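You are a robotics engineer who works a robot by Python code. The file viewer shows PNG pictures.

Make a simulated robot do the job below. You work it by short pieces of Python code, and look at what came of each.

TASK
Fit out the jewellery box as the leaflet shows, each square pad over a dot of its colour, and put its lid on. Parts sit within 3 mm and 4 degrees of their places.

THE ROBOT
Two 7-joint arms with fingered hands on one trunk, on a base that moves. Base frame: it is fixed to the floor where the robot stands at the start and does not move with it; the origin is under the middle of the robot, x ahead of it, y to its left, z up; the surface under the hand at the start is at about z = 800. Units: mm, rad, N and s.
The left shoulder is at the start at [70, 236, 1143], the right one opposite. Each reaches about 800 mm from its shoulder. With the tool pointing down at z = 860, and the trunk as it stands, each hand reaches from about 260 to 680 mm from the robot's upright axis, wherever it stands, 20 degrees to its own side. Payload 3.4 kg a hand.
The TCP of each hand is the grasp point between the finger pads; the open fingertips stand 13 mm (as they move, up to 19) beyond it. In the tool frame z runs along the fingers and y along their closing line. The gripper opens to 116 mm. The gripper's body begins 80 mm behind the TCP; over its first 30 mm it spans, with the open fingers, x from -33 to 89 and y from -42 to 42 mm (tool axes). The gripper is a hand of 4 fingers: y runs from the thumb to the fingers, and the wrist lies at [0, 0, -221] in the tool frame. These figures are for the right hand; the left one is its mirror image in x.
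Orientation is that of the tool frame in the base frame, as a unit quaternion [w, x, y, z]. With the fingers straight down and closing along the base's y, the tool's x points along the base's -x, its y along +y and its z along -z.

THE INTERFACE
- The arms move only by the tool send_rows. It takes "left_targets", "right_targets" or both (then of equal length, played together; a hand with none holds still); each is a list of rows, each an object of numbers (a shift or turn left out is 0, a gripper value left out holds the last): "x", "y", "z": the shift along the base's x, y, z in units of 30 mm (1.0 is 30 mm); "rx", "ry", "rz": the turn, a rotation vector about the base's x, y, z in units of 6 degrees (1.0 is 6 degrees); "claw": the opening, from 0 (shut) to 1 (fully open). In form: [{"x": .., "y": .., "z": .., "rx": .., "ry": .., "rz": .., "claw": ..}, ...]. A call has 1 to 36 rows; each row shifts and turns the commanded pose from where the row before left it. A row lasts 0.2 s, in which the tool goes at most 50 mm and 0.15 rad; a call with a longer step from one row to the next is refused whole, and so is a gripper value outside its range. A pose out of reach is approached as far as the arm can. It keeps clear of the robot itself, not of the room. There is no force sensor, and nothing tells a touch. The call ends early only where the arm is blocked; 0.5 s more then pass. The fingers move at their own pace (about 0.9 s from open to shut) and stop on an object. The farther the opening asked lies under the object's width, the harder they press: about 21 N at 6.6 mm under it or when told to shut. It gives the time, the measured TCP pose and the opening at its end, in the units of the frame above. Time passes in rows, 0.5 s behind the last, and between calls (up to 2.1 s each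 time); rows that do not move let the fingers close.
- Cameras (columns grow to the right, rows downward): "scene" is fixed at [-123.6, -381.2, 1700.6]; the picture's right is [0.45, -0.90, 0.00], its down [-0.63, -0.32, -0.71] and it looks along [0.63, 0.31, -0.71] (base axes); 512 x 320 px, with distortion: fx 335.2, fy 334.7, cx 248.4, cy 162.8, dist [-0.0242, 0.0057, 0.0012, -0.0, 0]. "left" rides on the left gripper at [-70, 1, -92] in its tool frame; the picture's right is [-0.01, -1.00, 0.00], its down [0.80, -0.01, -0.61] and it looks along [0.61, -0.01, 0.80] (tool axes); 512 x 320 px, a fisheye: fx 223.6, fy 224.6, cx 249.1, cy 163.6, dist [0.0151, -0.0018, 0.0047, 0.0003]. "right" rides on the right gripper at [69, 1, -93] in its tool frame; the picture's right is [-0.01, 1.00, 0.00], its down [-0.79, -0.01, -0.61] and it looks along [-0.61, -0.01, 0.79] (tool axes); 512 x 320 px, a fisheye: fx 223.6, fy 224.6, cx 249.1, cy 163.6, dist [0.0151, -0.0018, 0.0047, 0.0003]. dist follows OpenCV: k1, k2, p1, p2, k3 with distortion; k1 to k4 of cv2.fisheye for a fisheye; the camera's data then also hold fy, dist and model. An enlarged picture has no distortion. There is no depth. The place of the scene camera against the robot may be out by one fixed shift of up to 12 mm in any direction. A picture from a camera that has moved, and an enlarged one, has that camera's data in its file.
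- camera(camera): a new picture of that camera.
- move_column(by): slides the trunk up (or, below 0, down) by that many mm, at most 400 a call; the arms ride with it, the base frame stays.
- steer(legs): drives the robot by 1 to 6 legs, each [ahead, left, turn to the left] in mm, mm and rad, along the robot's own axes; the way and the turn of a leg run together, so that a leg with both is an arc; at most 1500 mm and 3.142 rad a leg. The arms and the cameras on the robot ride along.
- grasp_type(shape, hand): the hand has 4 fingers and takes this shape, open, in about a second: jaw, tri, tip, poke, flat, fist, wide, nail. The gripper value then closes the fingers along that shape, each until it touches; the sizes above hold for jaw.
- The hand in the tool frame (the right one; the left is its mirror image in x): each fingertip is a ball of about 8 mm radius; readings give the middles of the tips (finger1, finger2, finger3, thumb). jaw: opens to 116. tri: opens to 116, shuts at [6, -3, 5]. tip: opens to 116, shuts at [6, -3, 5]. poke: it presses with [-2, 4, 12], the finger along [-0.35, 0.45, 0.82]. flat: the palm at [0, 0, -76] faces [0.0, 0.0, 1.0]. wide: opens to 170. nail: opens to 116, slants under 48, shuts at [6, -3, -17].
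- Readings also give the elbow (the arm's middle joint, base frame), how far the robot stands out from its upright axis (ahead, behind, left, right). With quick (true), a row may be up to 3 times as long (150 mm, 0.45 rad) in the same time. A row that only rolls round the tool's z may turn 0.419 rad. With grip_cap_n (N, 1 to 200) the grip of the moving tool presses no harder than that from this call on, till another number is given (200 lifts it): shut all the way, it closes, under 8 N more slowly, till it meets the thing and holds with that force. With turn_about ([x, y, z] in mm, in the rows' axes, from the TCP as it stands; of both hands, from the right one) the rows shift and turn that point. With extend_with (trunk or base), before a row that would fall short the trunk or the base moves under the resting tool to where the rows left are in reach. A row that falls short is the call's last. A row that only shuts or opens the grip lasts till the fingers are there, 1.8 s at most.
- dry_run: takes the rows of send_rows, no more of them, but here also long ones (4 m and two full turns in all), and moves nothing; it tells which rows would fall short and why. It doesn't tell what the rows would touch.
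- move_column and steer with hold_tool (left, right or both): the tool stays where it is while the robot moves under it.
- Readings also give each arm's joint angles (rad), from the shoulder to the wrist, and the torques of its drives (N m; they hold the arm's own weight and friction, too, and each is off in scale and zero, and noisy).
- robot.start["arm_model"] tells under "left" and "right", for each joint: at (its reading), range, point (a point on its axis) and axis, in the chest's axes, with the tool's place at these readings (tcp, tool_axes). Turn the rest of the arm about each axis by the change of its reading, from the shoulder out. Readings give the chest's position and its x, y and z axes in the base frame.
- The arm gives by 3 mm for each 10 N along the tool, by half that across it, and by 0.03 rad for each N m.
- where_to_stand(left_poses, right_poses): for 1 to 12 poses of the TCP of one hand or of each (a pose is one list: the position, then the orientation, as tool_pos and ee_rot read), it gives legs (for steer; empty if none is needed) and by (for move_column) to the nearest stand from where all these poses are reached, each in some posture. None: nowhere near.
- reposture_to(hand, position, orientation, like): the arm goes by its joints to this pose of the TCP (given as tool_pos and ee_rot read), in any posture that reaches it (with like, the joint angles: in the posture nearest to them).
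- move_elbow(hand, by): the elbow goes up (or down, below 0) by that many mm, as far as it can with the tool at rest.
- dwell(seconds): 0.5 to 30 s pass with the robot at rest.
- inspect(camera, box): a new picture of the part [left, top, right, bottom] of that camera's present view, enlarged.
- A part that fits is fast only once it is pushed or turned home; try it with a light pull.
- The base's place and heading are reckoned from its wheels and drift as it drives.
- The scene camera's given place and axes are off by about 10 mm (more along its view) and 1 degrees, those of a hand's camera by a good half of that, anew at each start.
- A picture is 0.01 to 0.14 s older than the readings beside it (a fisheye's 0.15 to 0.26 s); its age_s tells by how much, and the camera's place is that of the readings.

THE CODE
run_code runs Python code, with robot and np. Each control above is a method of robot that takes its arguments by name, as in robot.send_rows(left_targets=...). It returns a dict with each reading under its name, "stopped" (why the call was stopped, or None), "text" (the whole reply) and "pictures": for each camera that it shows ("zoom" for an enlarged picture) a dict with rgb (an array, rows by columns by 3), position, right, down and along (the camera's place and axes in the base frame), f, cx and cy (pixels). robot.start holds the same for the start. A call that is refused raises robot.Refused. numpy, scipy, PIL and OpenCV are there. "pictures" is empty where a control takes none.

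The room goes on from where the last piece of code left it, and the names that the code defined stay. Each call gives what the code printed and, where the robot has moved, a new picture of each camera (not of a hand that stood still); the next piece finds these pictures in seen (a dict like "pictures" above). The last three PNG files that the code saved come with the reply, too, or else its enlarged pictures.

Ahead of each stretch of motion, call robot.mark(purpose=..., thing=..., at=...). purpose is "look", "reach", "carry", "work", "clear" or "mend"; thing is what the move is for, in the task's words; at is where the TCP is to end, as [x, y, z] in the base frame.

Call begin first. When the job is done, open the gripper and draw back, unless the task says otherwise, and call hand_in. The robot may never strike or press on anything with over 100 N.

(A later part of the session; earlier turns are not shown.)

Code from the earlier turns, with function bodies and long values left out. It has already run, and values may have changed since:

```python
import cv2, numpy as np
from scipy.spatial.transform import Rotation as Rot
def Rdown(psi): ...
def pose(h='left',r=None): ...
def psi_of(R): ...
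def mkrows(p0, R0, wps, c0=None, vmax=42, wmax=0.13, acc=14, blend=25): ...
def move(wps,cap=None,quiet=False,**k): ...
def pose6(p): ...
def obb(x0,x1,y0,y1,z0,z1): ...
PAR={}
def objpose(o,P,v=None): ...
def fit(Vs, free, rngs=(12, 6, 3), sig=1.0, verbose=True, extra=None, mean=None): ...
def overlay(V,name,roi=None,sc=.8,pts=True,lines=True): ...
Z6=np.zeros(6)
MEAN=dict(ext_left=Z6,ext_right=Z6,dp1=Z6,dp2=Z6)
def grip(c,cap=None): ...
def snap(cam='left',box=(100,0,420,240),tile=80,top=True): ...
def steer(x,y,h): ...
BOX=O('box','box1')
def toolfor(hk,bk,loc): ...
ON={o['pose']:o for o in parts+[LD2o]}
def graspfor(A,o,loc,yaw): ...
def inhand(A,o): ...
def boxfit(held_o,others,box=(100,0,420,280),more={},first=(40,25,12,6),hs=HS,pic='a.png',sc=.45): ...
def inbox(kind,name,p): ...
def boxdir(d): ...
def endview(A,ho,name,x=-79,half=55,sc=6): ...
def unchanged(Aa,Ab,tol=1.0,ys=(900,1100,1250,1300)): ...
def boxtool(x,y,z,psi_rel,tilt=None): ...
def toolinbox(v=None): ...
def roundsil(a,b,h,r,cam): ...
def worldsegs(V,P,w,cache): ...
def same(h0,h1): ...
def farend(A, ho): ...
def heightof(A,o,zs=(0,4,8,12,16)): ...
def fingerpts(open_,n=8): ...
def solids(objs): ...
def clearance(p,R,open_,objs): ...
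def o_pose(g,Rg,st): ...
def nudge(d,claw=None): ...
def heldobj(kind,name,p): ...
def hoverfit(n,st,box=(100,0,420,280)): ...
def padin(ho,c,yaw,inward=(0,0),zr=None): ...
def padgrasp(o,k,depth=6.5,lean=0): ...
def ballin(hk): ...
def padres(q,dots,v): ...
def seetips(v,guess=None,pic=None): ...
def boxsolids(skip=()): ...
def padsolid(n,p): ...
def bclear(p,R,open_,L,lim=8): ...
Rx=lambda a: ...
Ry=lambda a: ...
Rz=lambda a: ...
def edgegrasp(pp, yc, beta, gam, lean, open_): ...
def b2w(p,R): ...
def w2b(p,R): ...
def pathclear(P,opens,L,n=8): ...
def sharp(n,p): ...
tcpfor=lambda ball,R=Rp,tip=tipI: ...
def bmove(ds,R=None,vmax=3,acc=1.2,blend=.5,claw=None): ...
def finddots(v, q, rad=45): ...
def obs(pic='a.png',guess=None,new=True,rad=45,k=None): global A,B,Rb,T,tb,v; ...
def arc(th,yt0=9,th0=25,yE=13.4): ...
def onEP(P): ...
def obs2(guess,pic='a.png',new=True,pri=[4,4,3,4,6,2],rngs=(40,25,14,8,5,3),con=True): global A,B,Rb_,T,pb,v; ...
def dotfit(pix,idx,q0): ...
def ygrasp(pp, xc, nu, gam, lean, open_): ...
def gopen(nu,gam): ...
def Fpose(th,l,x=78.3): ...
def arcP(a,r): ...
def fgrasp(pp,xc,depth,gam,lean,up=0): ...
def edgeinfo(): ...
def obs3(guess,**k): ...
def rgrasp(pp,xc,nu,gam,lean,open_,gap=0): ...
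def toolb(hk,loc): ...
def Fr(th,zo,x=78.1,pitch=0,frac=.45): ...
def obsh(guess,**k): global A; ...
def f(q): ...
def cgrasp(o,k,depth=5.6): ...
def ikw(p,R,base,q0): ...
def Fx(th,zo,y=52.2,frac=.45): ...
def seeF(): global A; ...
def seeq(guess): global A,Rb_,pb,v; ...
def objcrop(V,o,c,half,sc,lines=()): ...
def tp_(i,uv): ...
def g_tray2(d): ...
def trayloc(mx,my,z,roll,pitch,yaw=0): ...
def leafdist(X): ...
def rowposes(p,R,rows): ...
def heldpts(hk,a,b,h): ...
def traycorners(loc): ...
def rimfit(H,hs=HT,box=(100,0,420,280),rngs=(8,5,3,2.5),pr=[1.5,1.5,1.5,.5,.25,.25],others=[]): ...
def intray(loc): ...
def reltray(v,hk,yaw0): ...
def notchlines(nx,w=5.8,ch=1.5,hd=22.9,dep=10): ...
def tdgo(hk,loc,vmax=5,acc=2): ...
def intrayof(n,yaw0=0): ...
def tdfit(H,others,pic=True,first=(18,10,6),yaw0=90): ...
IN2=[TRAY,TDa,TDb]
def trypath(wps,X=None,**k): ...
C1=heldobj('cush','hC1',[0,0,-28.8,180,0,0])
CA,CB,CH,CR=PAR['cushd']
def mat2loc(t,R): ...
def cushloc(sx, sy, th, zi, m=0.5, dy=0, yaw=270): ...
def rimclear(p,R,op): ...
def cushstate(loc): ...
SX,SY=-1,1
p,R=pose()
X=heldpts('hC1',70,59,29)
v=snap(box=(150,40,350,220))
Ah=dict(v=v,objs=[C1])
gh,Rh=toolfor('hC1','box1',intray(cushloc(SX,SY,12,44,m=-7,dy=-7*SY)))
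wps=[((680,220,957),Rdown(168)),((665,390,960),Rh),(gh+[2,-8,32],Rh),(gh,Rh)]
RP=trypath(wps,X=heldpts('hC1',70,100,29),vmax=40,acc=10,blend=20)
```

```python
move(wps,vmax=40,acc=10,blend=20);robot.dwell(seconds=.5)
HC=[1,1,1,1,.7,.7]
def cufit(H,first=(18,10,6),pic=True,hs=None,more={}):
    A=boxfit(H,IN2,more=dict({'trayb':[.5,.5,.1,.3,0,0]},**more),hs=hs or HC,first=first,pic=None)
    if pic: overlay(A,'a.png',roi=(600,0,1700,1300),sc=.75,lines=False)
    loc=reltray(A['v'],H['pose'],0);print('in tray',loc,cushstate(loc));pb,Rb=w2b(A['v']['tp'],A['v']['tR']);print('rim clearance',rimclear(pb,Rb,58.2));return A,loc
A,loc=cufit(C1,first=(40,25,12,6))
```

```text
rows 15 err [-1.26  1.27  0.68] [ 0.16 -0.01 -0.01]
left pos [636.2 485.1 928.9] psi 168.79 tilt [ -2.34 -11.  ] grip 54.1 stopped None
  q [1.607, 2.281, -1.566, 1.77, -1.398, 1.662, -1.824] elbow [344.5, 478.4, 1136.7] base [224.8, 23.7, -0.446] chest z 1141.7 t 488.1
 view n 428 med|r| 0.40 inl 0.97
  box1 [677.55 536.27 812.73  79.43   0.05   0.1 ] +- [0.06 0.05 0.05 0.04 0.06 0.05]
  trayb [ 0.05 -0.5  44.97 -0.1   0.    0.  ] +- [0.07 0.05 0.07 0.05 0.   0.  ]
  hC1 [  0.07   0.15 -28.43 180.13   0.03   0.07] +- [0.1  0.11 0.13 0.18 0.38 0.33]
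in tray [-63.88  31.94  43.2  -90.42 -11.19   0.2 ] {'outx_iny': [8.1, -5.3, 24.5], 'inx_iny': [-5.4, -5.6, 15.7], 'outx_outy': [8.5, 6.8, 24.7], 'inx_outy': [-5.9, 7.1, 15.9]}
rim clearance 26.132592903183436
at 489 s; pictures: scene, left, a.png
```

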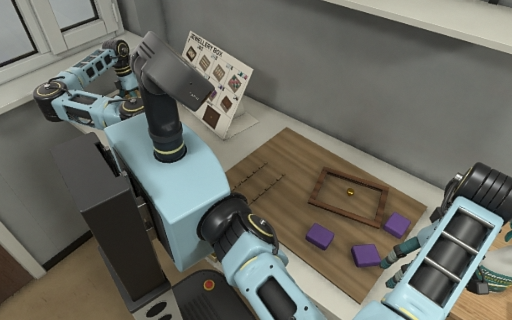

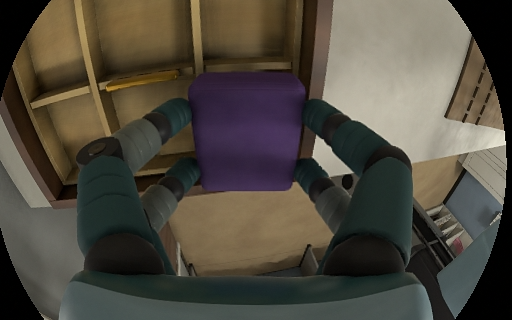

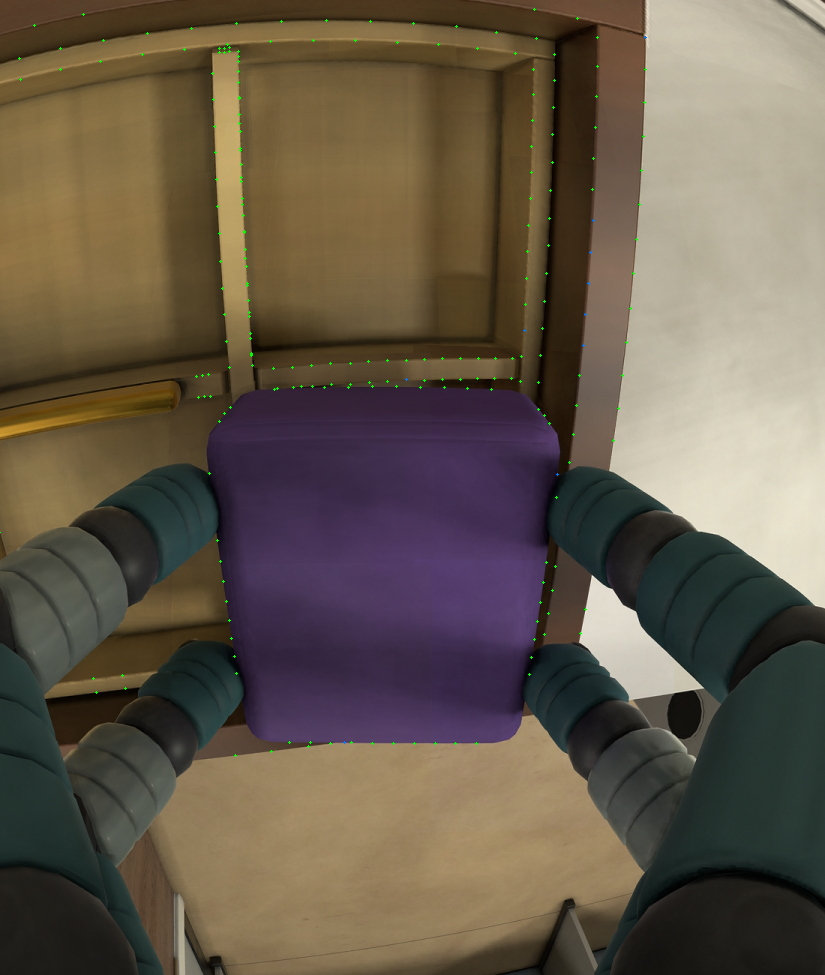

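```python
def cugo(hk,loc,vmax=8,acc=3,pre=None):
    W=[toolfor(hk,'box1',intray(l)) for l in ([pre] if pre is not None else [])+[loc]];move(W,vmax=vmax,acc=acc,blend=2,quiet=True);robot.dwell(seconds=.5)
fin=np.array(cushloc(SX,SY,12,19.3,m=.3));up=lambda l,d:np.array(l)+[0,0,d,0,0,0]
cugo('hC1',up(fin,8),pre=up(fin,13));A,loc=cufit(C1,first=(10,6));print(fin)
```

```text
rows 5 err [0.94 0.03 0.21] [-0.44 -0.03 -0.05]
 view n 386 med|r| 0.45 inl 0.94
  box1 [677.82 537.11 813.23  79.37   0.02   0.3 ] +- [0.06 0.05 0.05 0.04 0.06 0.04]
  trayb [ 0.2  -0.36 44.93 -0.09  0.    0.  ] +- [0.07 0.06 0.06 0.05 0.   0.  ]
  hC1 [  0.15   0.18 -28.45 180.2    0.07   0.14] +- [0.1  0.11 0.12 0.17 0.37 0.32]
in tray [-72.09  37.1   25.21 -89.94 -12.18   0.01] {'outx_iny': [0.3, -0.3, 7.0], 'inx_iny': [2.5, -0.3, -2.6], 'outx_outy': [0.2, 1.8, 7.0], 'inx_outy': [2.6, 1.7, -2.6]}
rim clearance 7.428802538291926
[-70.76  38.13  17.66 -90.   -12.     0.  ]
at 490 s; pictures: scene, left, a.png
```

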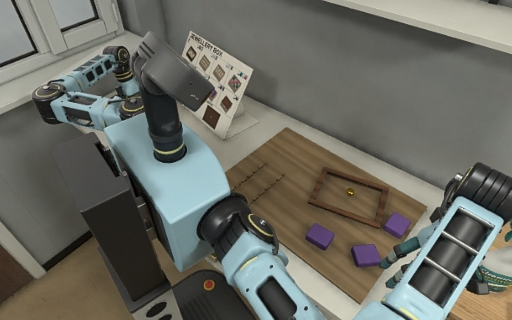

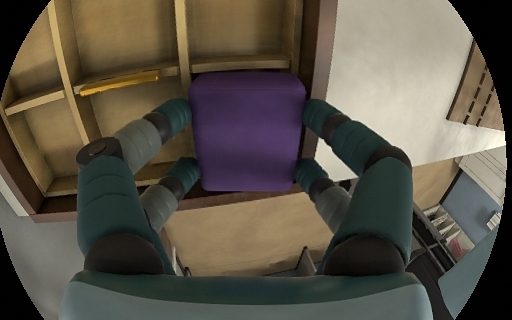

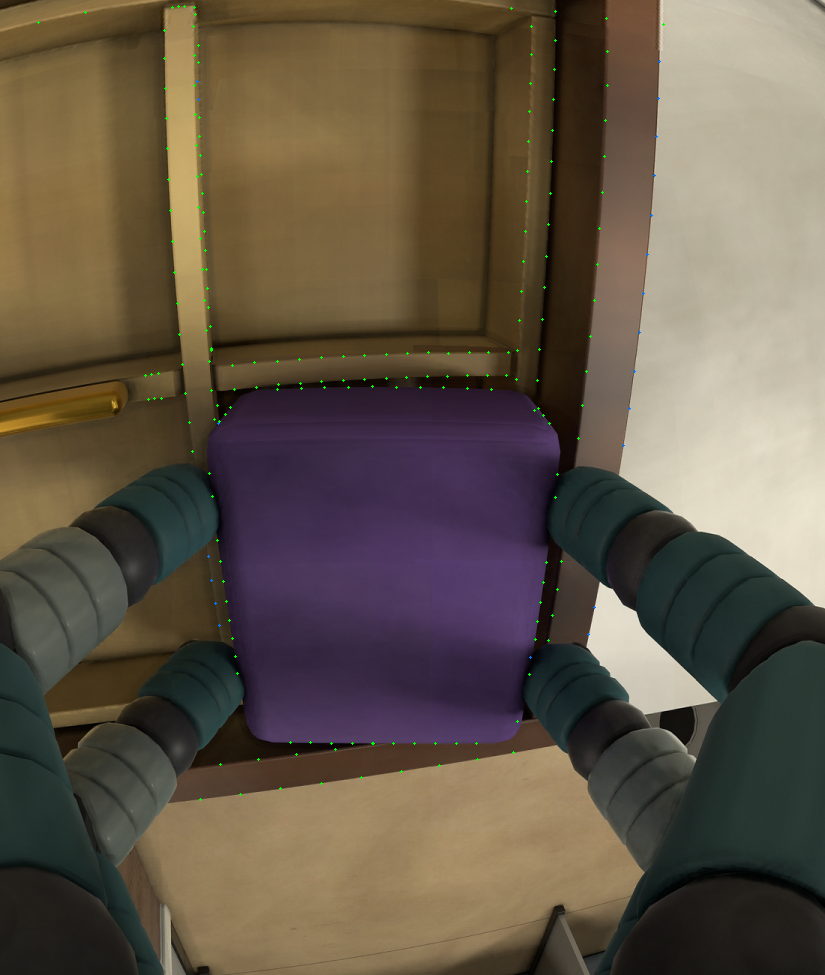

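```python
d=fin[:3]-loc[:3];print(d);bmove([(d[0],d[1],-1.5),(d[0],d[1],d[2])],vmax=3,acc=1.2,blend=.5);robot.dwell(seconds=.5);A,loc=cufit(C1,first=(10,6))
```

```text
[ 1.33  1.03 -7.55]
rows 5 err [ 0.26 -2.69 -1.25] [0. 0. 0.]
 view n 359 med|r| 0.38 inl 0.94
  box1 [677.97 534.51 812.48  79.4    0.11   0.39] +- [0.06 0.06 0.05 0.04 0.06 0.04]
  trayb [ 0.14 -0.26 44.95 -0.11  0.    0.  ] +- [0.07 0.08 0.06 0.05 0.   0.  ]
  hC1 [  0.1    0.19 -28.48 180.09   0.05   0.21] +- [0.09 0.11 0.12 0.18 0.37 0.31]
in tray [-70.84  37.96  16.97 -90.09 -12.12  -0.03] {'outx_iny': [1.4, 0.6, -1.3], 'inx_iny': [1.3, 0.5, -10.8], 'outx_outy': [1.5, 0.9, -1.3], 'inx_outy': [1.2, 0.9, -10.9]}
rim clearance -0.08697631177462828
at 492 s; pictures: scene, left, a.png
```

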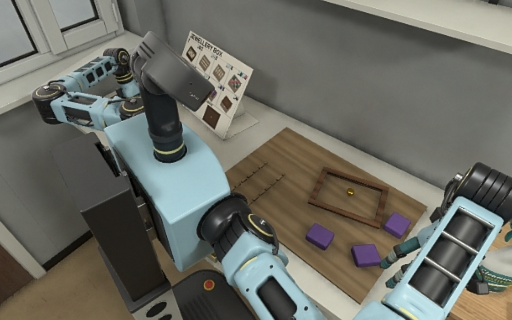

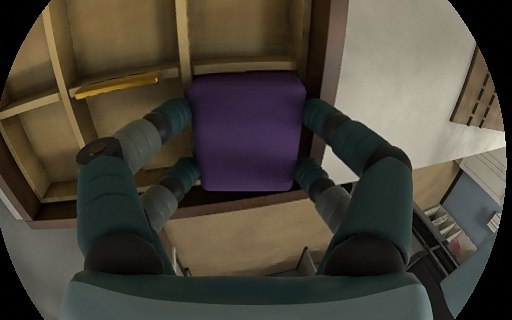

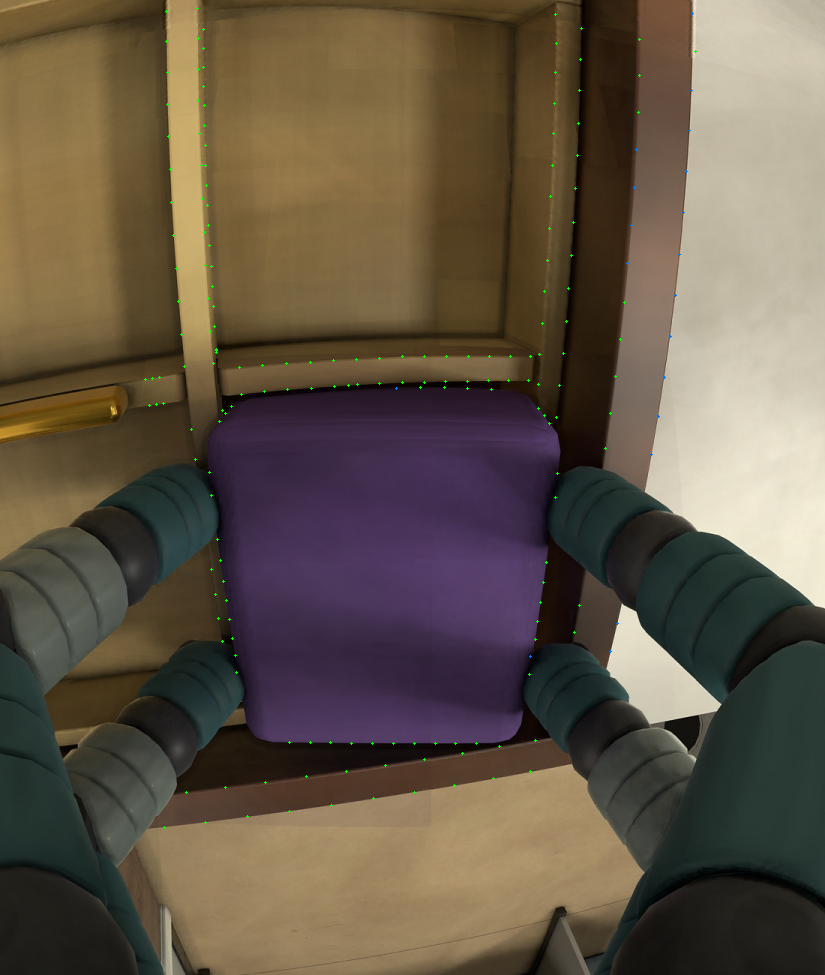

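```python
robot.mark(purpose='clear',thing='first purple cushion',at=[float(x) for x in pose()[0]])
grip(73/116);robot.dwell(seconds=1.0)
K1=inbox('cush','k1',intray([SX*69.55,SY*38.13,3,270,0,0]))
v=snap(box=(100,0,420,280));A=dict(v=v,objs=[BOX]+IN2+[dict(K1,occ=True)]);fit([A],dict(box1=[2,2,2,1,.4,.4]),rngs=(10,6,3))
A['objs']=[BOX]+IN2+[K1];fit([A],dict(k1=[1,1,3,1,4,4]),rngs=(20,10,5,3));print(intrayof('k1',270));overlay(A,'a.png',roi=(700,300,1600,1200),sc=1)
```

```text
grip 72.5 [[-19.3, 43.8, 5.0], [19.0, 44.5, 4.8], [18.4, -43.9, 4.8], [-19.9, -45.1, 5.0]] [629.2 478.8 902.8]
 view n 379 med|r| 0.47 inl 0.92
  box1 [677.96 534.61 812.45  79.39   0.09   0.3 ] +- [0.05 0.03 0.04 0.02 0.04 0.03]
 view n 387 med|r| 0.45 inl 0.92
  k1 [-68.86  37.07  50.33 -89.66  -0.27   1.54] +- [0.17 0.17 0.2  0.21 0.47 0.54]
[-69.08  37.19   5.38   0.45  -0.27   1.54]
at 494 s; pictures: scene, left, a.png
```

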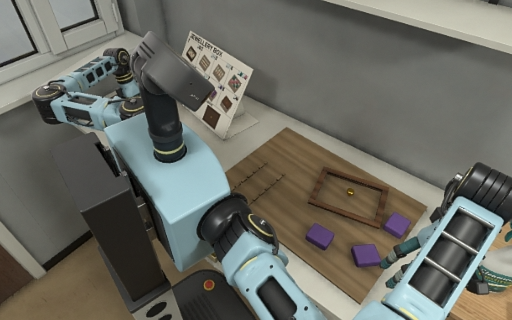

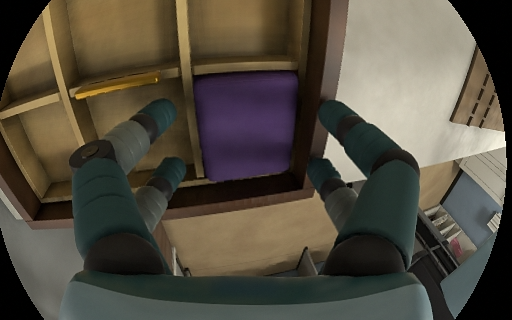

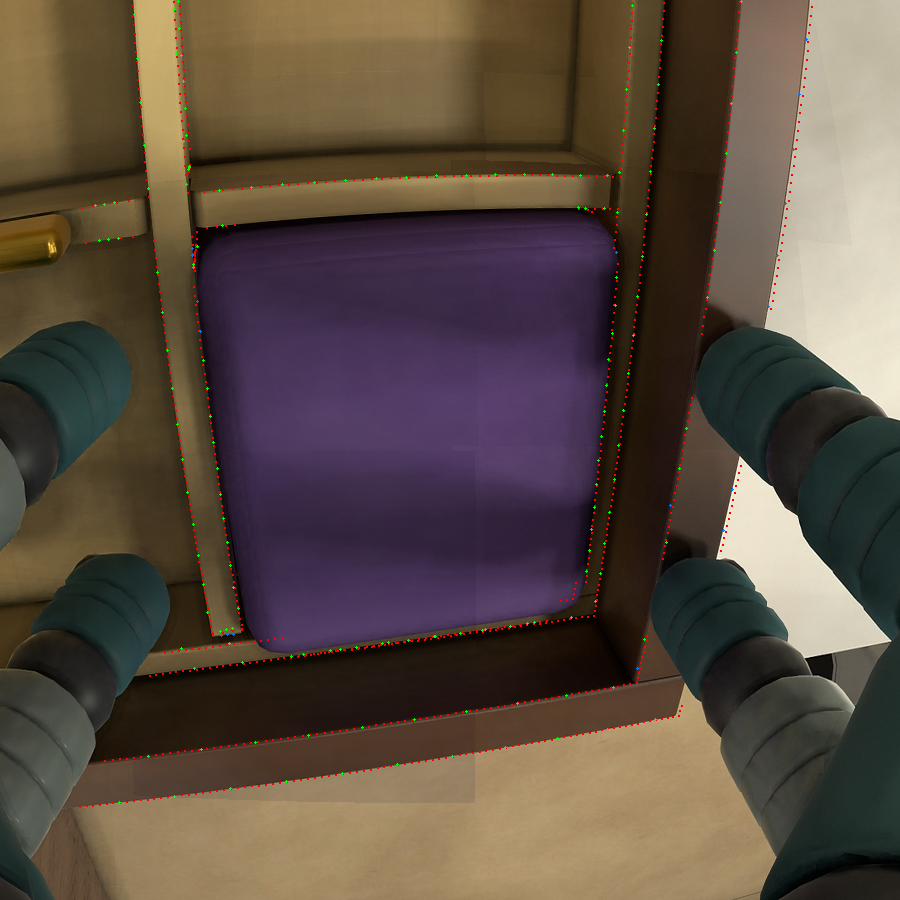

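```python
def purple(v):
    f=cv2.GaussianBlur(v['rgb'].astype(np.float32),(0,0),1.0);m=(f[...,2]-f[...,1])/(f.sum(2)+25);m=np.clip((m+.02)/.12,0,1)
    return dict(v,rgb=np.repeat((20+200*m)[...,None],3,2).astype(np.uint8))
def cusfit(A,K,pr=[.6,.6,3,.7,3,3],others=[]):
    B=dict(v=purple(A['v']),objs=[dict(o,occ=True) for o in [BOX]+IN2+others if o['pose']!=K['pose']]+[K]);fit([B],{K['pose']:pr},rngs=(20,10,5,3));print(intrayof(K['pose'],270));return B
PAR['k1']=np.array(intray([SX*69.55,SY*38.13,3,270,0,0]));overlay(A,'a.png',roi=(850,450,1400,1000),sc=1.6,pts=False)
B=cusfit(A,K1);overlay(B,'b.png',roi=(850,450,1400,1000),sc=1.6)
```

```text
view n 27 med|r| 0.23 inl 1.00
  k1 [-69.58  37.56  48.58 -88.99  -0.11  -0.46] +- [0.17 0.18 0.22 0.25 0.47 0.5 ]
[-69.8   37.68   3.63   1.12  -0.11  -0.46]
at 494 s; pictures: a.png, b.png
```

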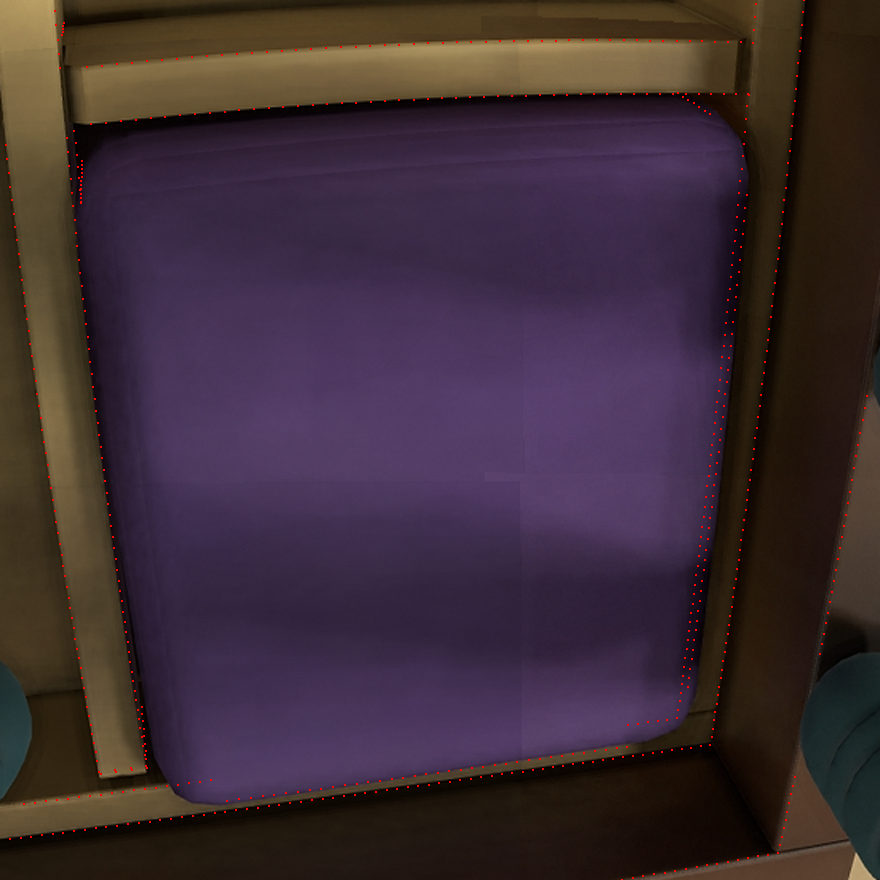

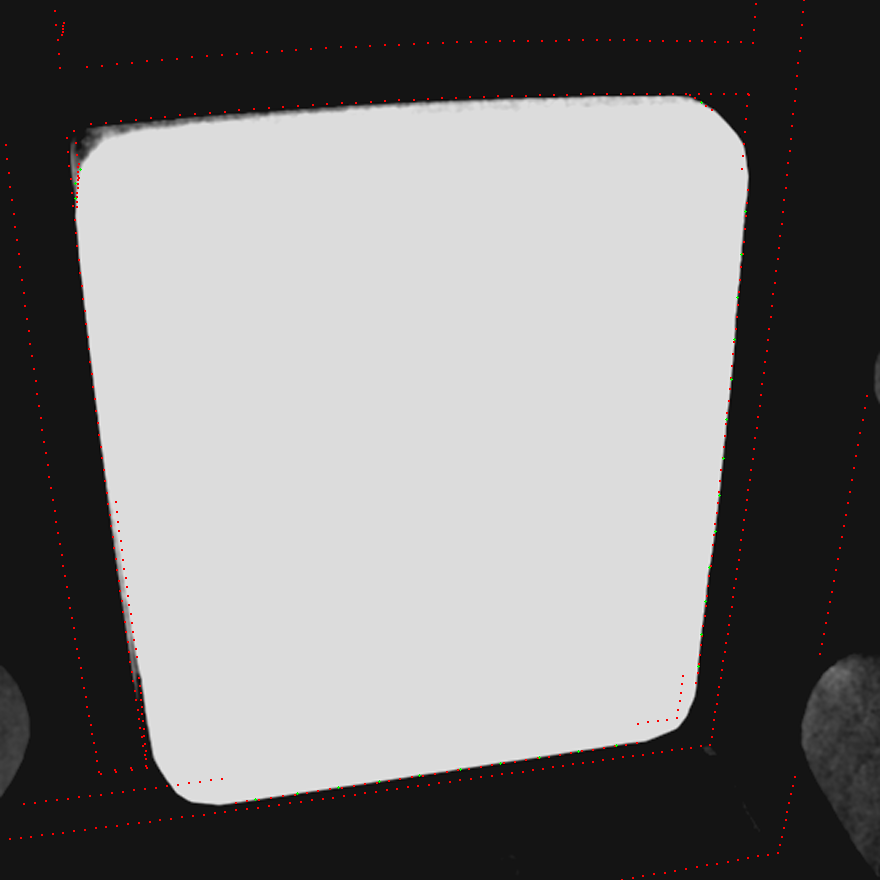

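```python
KS=[K1];p,R=pose();robot.mark(purpose='clear',thing='first purple cushion',at=[float(x) for x in p+[5,-15,52]])
move([(p+[0,0,25],R),(p+[5,-15,52],Rdown(165),50/116)],vmax=25,acc=9,blend=10,quiet=True)
t,R=objpose(ON['c2'],PAR);g,Rg=o_pose(t+[0,0,29],Rdown(79.3),'st9')
robot.mark(purpose='reach',thing='second purple cushion',at=[float(x) for x in g])
steer(226,18,-37)
wps=[((700,220,950),Rdown(145)),((685,10,935),Rdown(125),55/116),((560,-200,905),Rdown(95),74/116),(g+[0,0,50],Rg,76/116)]
RP=trypath(wps);print(robot.dry_run(left_targets=mkrows(*pose(),wps+[(g,Rg)]))['text'][:200])
```

```text
rows 5 err [-0.6  1.2 -1.1] [ 0.1  -0.13  0.18]
leg [ 3.98 -4.26 -0.2 ]
left pos [717.1 367.9 955.1] psi 153.40 tilt [ 0.09 -0.14] grip 49.6 stopped None
  q [1.578, 2.332, -1.464, 2.014, -1.529, 1.672, -1.703] elbow [422.7, 437.5, 1143.1] base [227.0, 18.3, -0.645] chest z 1140.8 t 497.1
20 every row is in reach
leaf 57
every row is in reach
left fingertips at the last pose, as now bent (base frame): [[512.0, -341.0, 833.0], [518.0, -304.0, 832.0], [453.0, -293.0, 833.0], [446.0, -330.0, 832.0]]
at 497 s; pictures: scene, right, left
```

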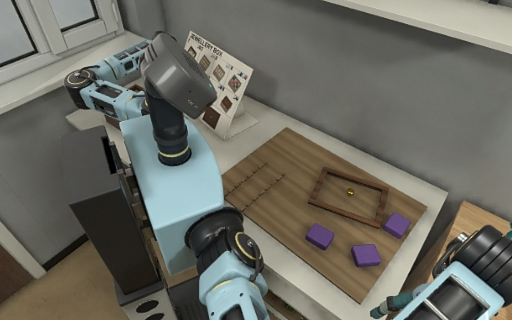

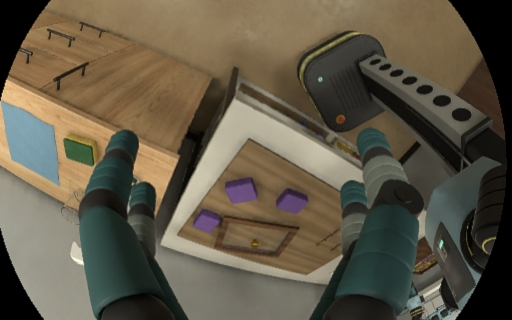

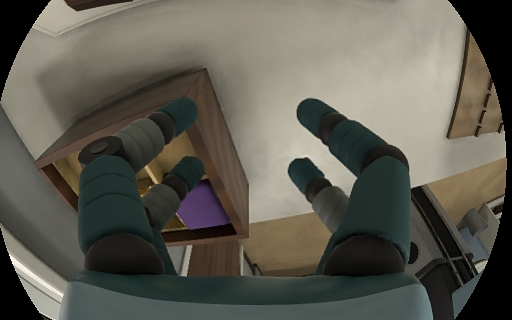

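```python
move(wps);robot.dwell(seconds=.5)
def cuhover(n,st):
    v=snap(box=(100,0,420,280));k='dp_%d'%len(PAR);PAR[k]=np.zeros(6);MEAN[k]=Z6
    A=dict(v=purple(v),stand=st,dp=k,objs=[ON[n]]);PAR['tmp']=PAR[n].copy()
    fit([A],{k:[5,5,1,.002,.002,.015]},rngs=(50,30,15,8),verbose=False)
    A['v']=v;A['objs']=list(ON.values());fit([A],{k:[3,3,1,.003,.003,.006]},rngs=(14,8,5),verbose=False)
    fit([A],{n:[2,2,0,3],k:[1,1,1.,.003,.003,.004]},rngs=(12,8,5,3));print('in hand',inhand(A,ON[n]));overlay(A,'a.png',roi=(450,0,1850,1400),sc=.6,lines=False);return A
A=cuhover('c2','st9')
```

```text
rows 20 err [ 1.45 -3.75 -2.27] [ 0.4  -0.11  0.28]
left pos [ 483.4 -319.9  886.3] psi 80.59 tilt [0.11 0.4 ] grip 76.5 stopped None
  q [1.484, -0.084, -1.576, 1.356, -1.658, 1.557, -1.218] elbow [607.1, -38.4, 1118.2] base [227.0, 18.3, -0.645] chest z 1139.7 t 502.0
 view n 163 med|r| 0.26 inl 0.99
  c2 [ 476.76 -319.04  805.3    79.33] +- [0.21 0.13 0.   0.17]
  dp_115 [ 0.58  0.94  0.53 -0.17 -0.2   0.24] +- [0.22 0.15 0.17 0.06 0.04 0.05]
in hand [  0.92   2.27 -77.26  -0.48   0.27   0.27]
at 503 s; pictures: scene, left, a.png
```

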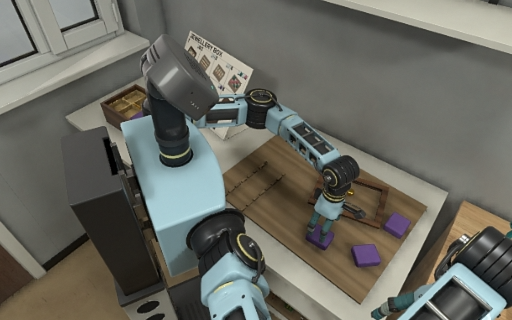

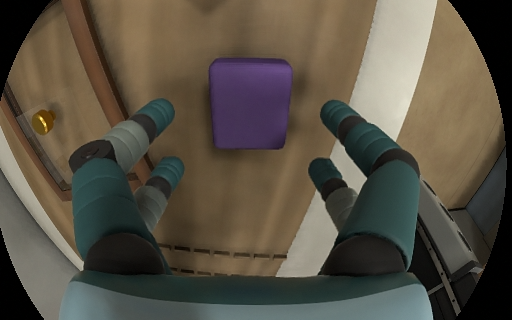

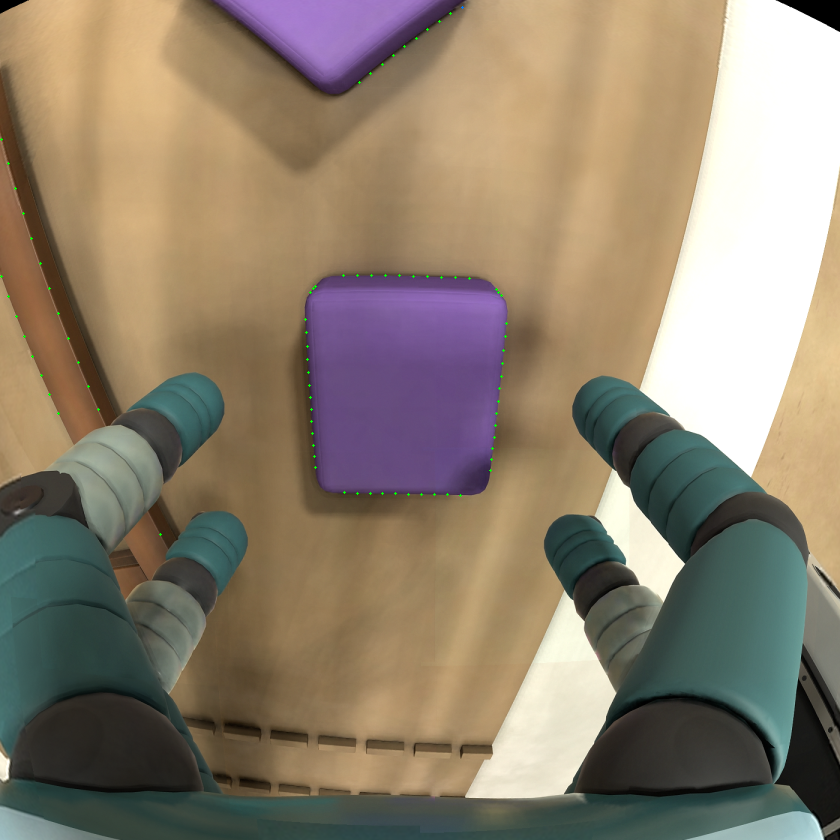

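```python
def cudown(A,n,st,yaw):
    g,Rg=graspfor(A,ON[n],[0,0,29.3],yaw);move([(g+[0,0,15],Rg,73/116),(g,Rg,70/116)],vmax=18,acc=6,blend=8,quiet=True);robot.dwell(seconds=.5)
    v=snap(box=(130,40,380,230));th=heldobj('cush','tmpc',[0,0,-29,180,0,0]);B=dict(v=purple(v),objs=[th]);fit([B],{'tmpc':[3,3,3,2,.3,.3]},rngs=(30,15,8),verbose=False)
    B['v']=v;fit([B],{'tmpc':[3,3,3,2,.3,.3]},rngs=(6,3));overlay(B,'a.png',roi=(750,400,1500,1150),sc=.7);return PAR['tmpc'].copy()
ih=cudown(A,'c2','st9',0)
```

```text
rows 5 err [-2.37  1.48  1.25] [-0.41 -0.1  -0.17]
 view n 52 med|r| 0.21 inl 1.00
  tmpc [ -1.35  -2.89 -29.9  180.2   -0.06  -0.04] +- [0.08 0.08 0.11 0.14 0.25 0.23]
at 505 s; pictures: scene, left, a.png
```

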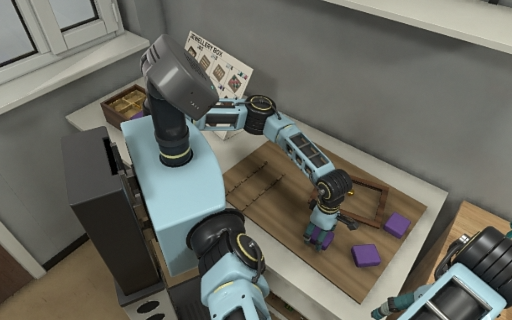

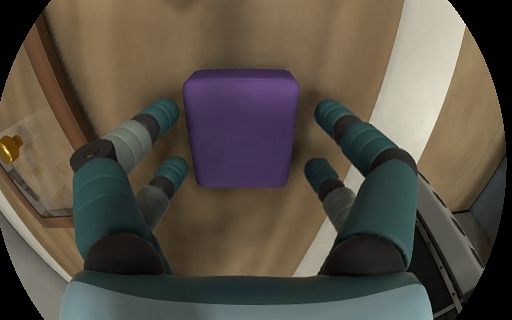

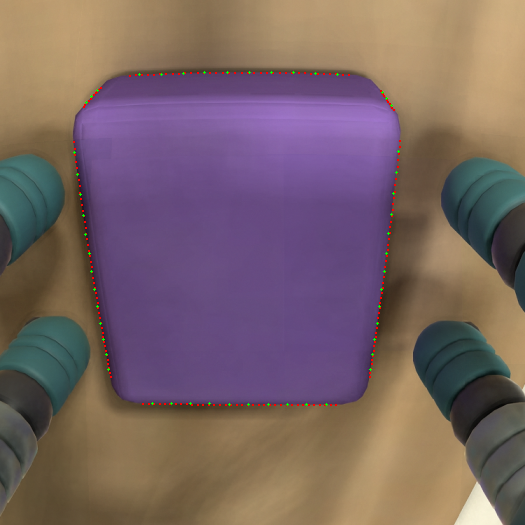

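```python
def cugrip(ih,hk):
    nudge([ih[0]*.9,ih[1]*.9,ih[2]+28.9],claw=64/116);grip(52/116,cap=12);robot.dwell(seconds=.5)
    v=snap(box=(130,40,380,230));H=heldobj('cush',hk,[0,0,-28.8,180,0,0]);B=dict(v=v,objs=[H]);fit([B],{hk:[2,2,2,2,.5,.5]},rngs=(25,12,6,3));overlay(B,'a.png',roi=(750,400,1500,1150),sc=.7);return H
C2=cugrip(ih,'hC2');SX,SY=-1,-1
gh,Rh=toolfor('hC2','box1',intray(cushloc(SX,SY,12,44,m=-7,dy=-7*SY)));print(gh,psi_of(Rh))
p,R=pose();wps=[(p+[0,0,40],R),((560,-200,920),Rdown(98)),((685,10,950),Rdown(130)),((702,220,957),Rdown(158)),((705,380,960),Rh),(gh+[0,-8,32],Rh),(gh,Rh)]
RP=trypath(wps,X=heldpts('hC2',70,100,29),vmax=40,acc=10,blend=20)
```

```text
rows 1 err [0.75 0.36 0.09] [0. 0. 0.]
grip 54.2 [[-18.9, 35.2, 4.0], [17.7, 35.1, 4.8], [18.7, -34.8, 3.9], [-19.0, -34.6, 3.7]] [ 482.3 -318.   838.7]
 view n 44 med|r| 0.23 inl 0.95
  hC2 [ -0.31   0.08 -28.87 179.89  -0.07   0.05] +- [0.09 0.1  0.12 0.16 0.33 0.3 ]
[698.25 473.88 928.23] 169.3973013956344
27 every row is in reach
leaf 47
at 507 s; pictures: scene, left, a.png
```

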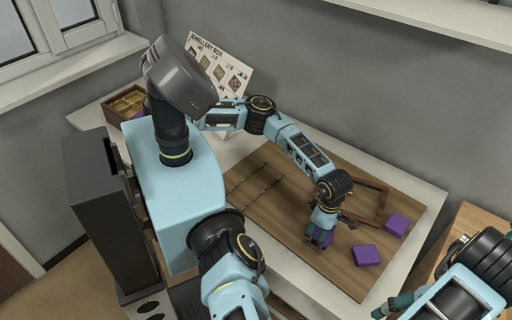

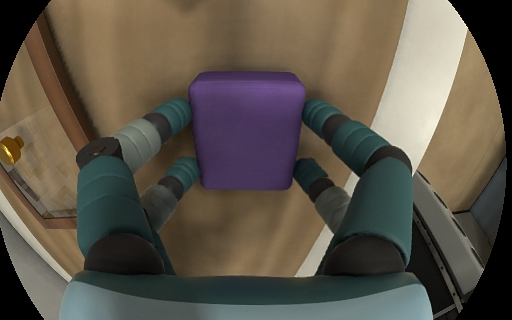

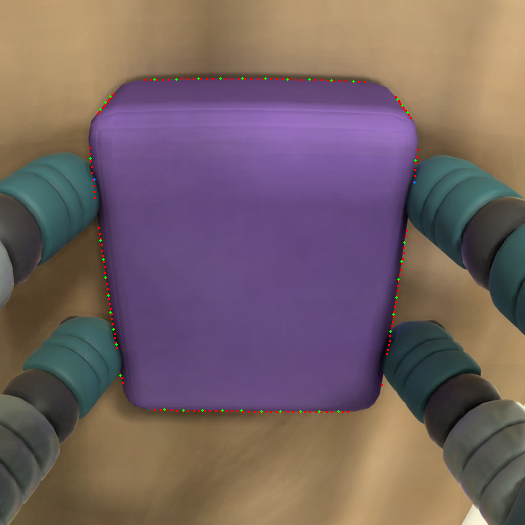

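```python
C20=ON.pop('c2');robot.mark(purpose='carry',thing='second purple cushion',at=[float(x) for x in gh-[0,0,25]])
move(wps,vmax=40,acc=10,blend=20);robot.dwell(seconds=.5)
def cufit(H,first=(18,10,6),pic=True,hs=None,more={}):
    A=boxfit(H,IN2+[dict(k,occ=True) for k in KS],more=dict({'trayb':[.5,.5,.1,.3,0,0]},**more),hs=hs or HC,first=first,pic=None)
    if pic: overlay(A,'a.png',roi=(600,0,1700,1300),sc=.75,lines=False)
    loc=reltray(A['v'],H['pose'],0);print('in tray',loc,cushstate(loc));pb,Rb=w2b(A['v']['tp'],A['v']['tR']);print('rim clearance',rimclear(pb,Rb,58.2));return A,loc
A,loc=cufit(C2,first=(40,25,12,6))
```

```text
rows 27 err [-2.05  1.82  0.77] [-0.02 -0.21 -0.35]
left pos [696.2 475.7 929. ] psi 169.05 tilt [ -2.17 -11.92] grip 54.0 stopped None
  q [1.628, 2.367, -1.562, 1.534, -1.412, 1.696, -1.932] elbow [413.0, 437.6, 1132.1] base [227.0, 18.3, -0.645] chest z 1141.5 t 513.6
 view n 319 med|r| 0.42 inl 0.93
  box1 [678.27 534.92 812.78  79.29  -0.05   0.04] +- [0.08 0.07 0.06 0.03 0.05 0.06]
  trayb [ 0.07 -0.5  44.97 -0.03  0.    0.  ] +- [0.09 0.08 0.07 0.06 0.   0.  ]
  hC2 [ -0.73   0.17 -29.07 180.01  -0.18   0.14] +- [0.1  0.13 0.12 0.17 0.45 0.33]
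in tray [-61.28 -29.    42.81 -90.23 -12.36   0.06] {'outx_iny': [11.2, -8.5, 24.6], 'inx_iny': [-8.4, -8.3, 14.9], 'outx_outy': [11.0, 9.9, 24.6], 'inx_outy': [-8.2, 9.8, 14.9]}
rim clearance 27.99376464741175
at 514 s; pictures: scene, left, a.png
```

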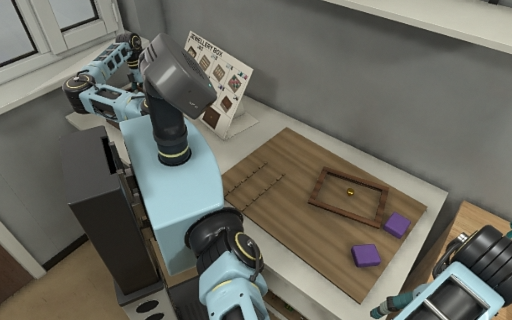

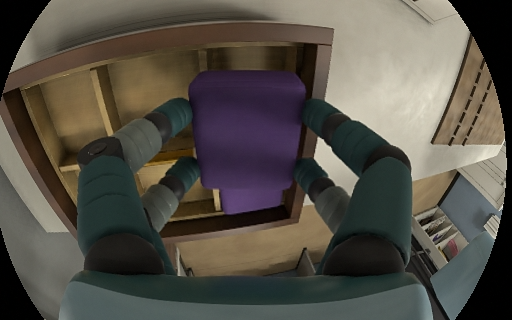

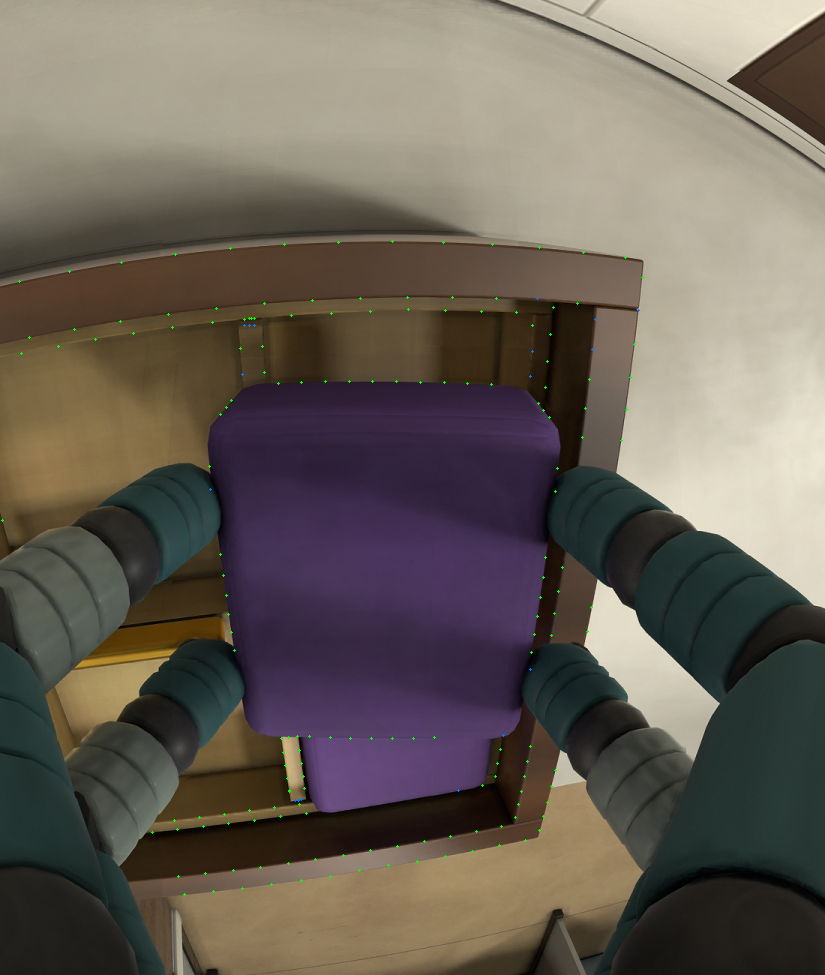

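```python
fin=np.array(cushloc(SX,SY,12,19.0,m=.3));cugo('hC2',up(fin,8.5),pre=up(fin,15));A,loc=cufit(C2,first=(10,6));print(fin)
```

```text
rows 5 err [1.58 0.46 0.9 ] [0.24 0.11 0.23]
 view n 324 med|r| 0.40 inl 0.93
  box1 [679.51 535.74 812.98  79.26   0.12   0.11] +- [0.08 0.06 0.05 0.03 0.05 0.05]
  trayb [ 0.06 -0.48 45.    0.    0.    0.  ] +- [0.09 0.09 0.07 0.06 0.   0.  ]
  hC2 [ -0.68   0.12 -29.08 180.04  -0.06   0.33] +- [0.1  0.13 0.13 0.17 0.44 0.37]
in tray [-71.06 -38.23  26.51 -89.78 -11.58   0.18] {'outx_iny': [1.1, 1.0, 8.1], 'inx_iny': [1.6, 0.7, -1.0], 'outx_outy': [1.3, 0.5, 7.9], 'inx_outy': [1.4, 0.7, -1.2]}
rim clearance 9.067507593156996
[-70.83 -38.13  17.36 -90.   -12.     0.  ]
at 516 s; pictures: scene, left, a.png
```

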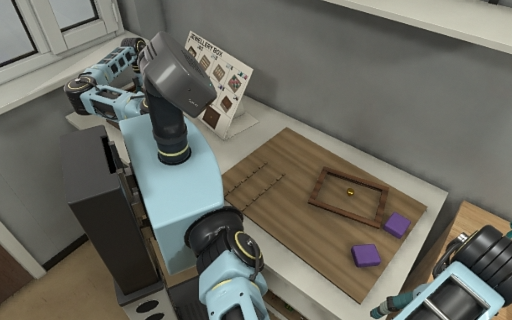

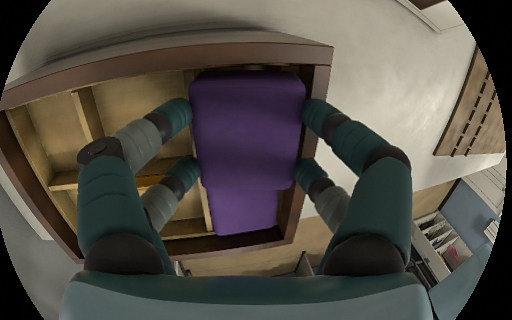

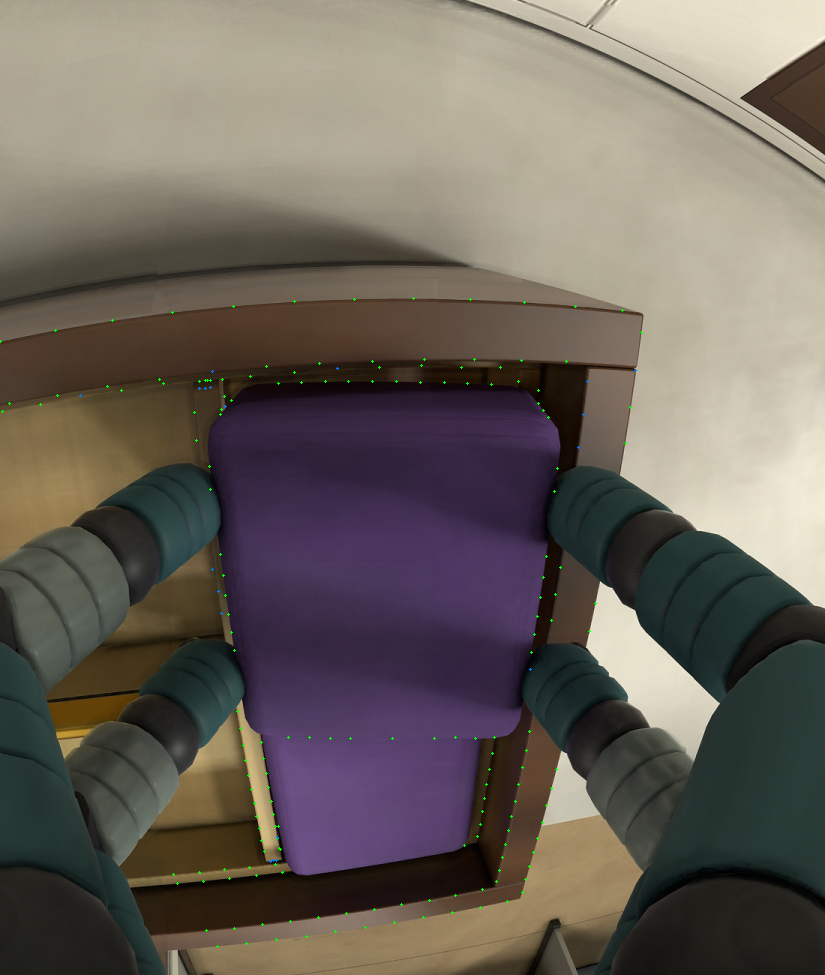

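```python
d=fin[:3]-loc[:3];print(d);bmove([(d[0],d[1],-1.5),(d[0],d[1],d[2])],vmax=3,acc=1.2,blend=.5);robot.dwell(seconds=.5);A,loc=cufit(C2,first=(10,6),hs=[.5,.5,.5,.5,.4,.4])
```

```text
[ 0.23  0.1  -9.15]
rows 5 err [ 0.25 -1.04 -2.05] [0. 0. 0.]
 view n 306 med|r| 0.45 inl 0.94
  box1 [679.02 534.62 812.01  79.21   0.12   0.17] +- [0.08 0.06 0.05 0.03 0.04 0.04]
  trayb [-0.12 -0.52 45.07  0.11  0.    0.  ] +- [0.09 0.08 0.07 0.06 0.   0.  ]
  hC2 [ -0.73   0.15 -29.11 179.99  -0.1    0.33] +- [0.09 0.09 0.11 0.18 0.29 0.28]
in tray [-70.54 -38.81  16.11 -89.88 -11.56   0.17] {'outx_iny': [1.6, 1.5, -2.3], 'inx_iny': [1.1, 1.4, -11.4], 'outx_outy': [1.7, -0.0, -2.4], 'inx_outy': [0.9, 0.1, -11.6]}
rim clearance -0.6954186770609931
at 518 s; pictures: scene, left, a.png
```

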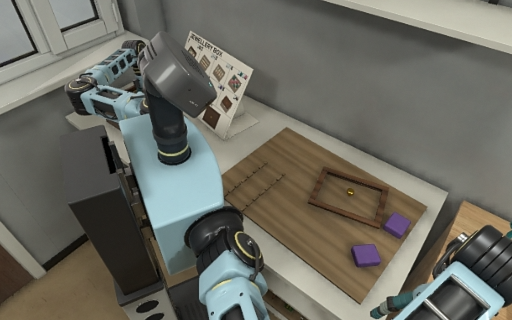

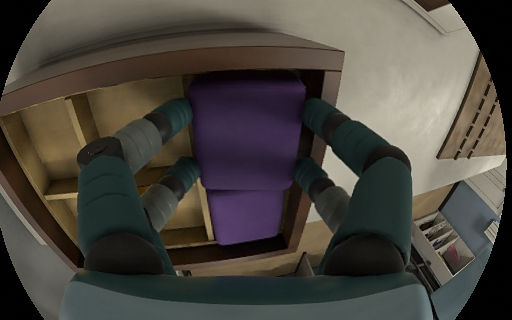

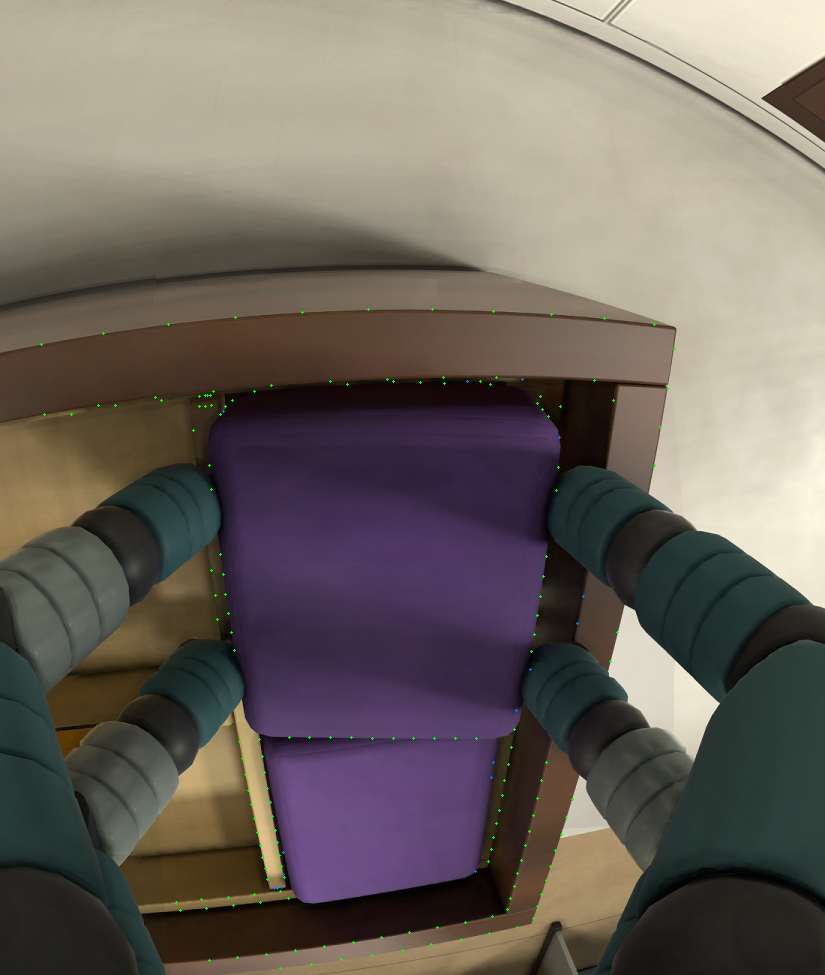

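```python
bmove([(0,.55,.3)],vmax=1.5,acc=1)
def curelease(name,thing):
    robot.mark(purpose='clear',thing=thing,at=[float(x) for x in pose()[0]])
    grip(73/116);robot.dwell(seconds=1.0)
    K=inbox('cush',name,intray([SX*69.55,SY*38.13,3,270,0,0]))
    v=snap(box=(100,0,420,280));A=dict(v=v,objs=[BOX]+IN2+[dict(k,occ=True) for k in KS+[K]]);fit([A],dict(box1=[2,2,2,1,.4,.4]),rngs=(10,6,3))
    overlay(A,'a.png',roi=(700,300,1600,1200),sc=1,pts=False);B=cusfit(A,K,others=KS);overlay(B,'b.png',roi=(700,300,1600,1200),sc=.8);return A,K
A,K2=curelease('k2','second purple cushion')
```

```text
rows 1 err [ 0.74 -0.   -0.5 ] [0. 0. 0.]
grip 72.3 [[-19.1, 43.6, 5.2], [18.9, 45.5, 5.1], [18.8, -45.2, 4.9], [-19.1, -44.7, 3.9]] [706.1 464.8 902.5]
 view n 334 med|r| 0.78 inl 0.73
  box1 [680.08 535.2  812.84  79.21  -0.2    0.4 ] +- [0.06 0.05 0.04 0.03 0.04 0.04]
 view n 41 med|r| 0.56 inl 0.98
  k2 [-69.58 -38.79  48.31 -89.7   -0.42  -0.56] +- [0.17 0.16 0.19 0.17 0.49 0.5 ]
[-69.53 -38.14   3.24   0.2   -0.42  -0.56]
at 521 s; pictures: scene, left, a.png, b.png
```

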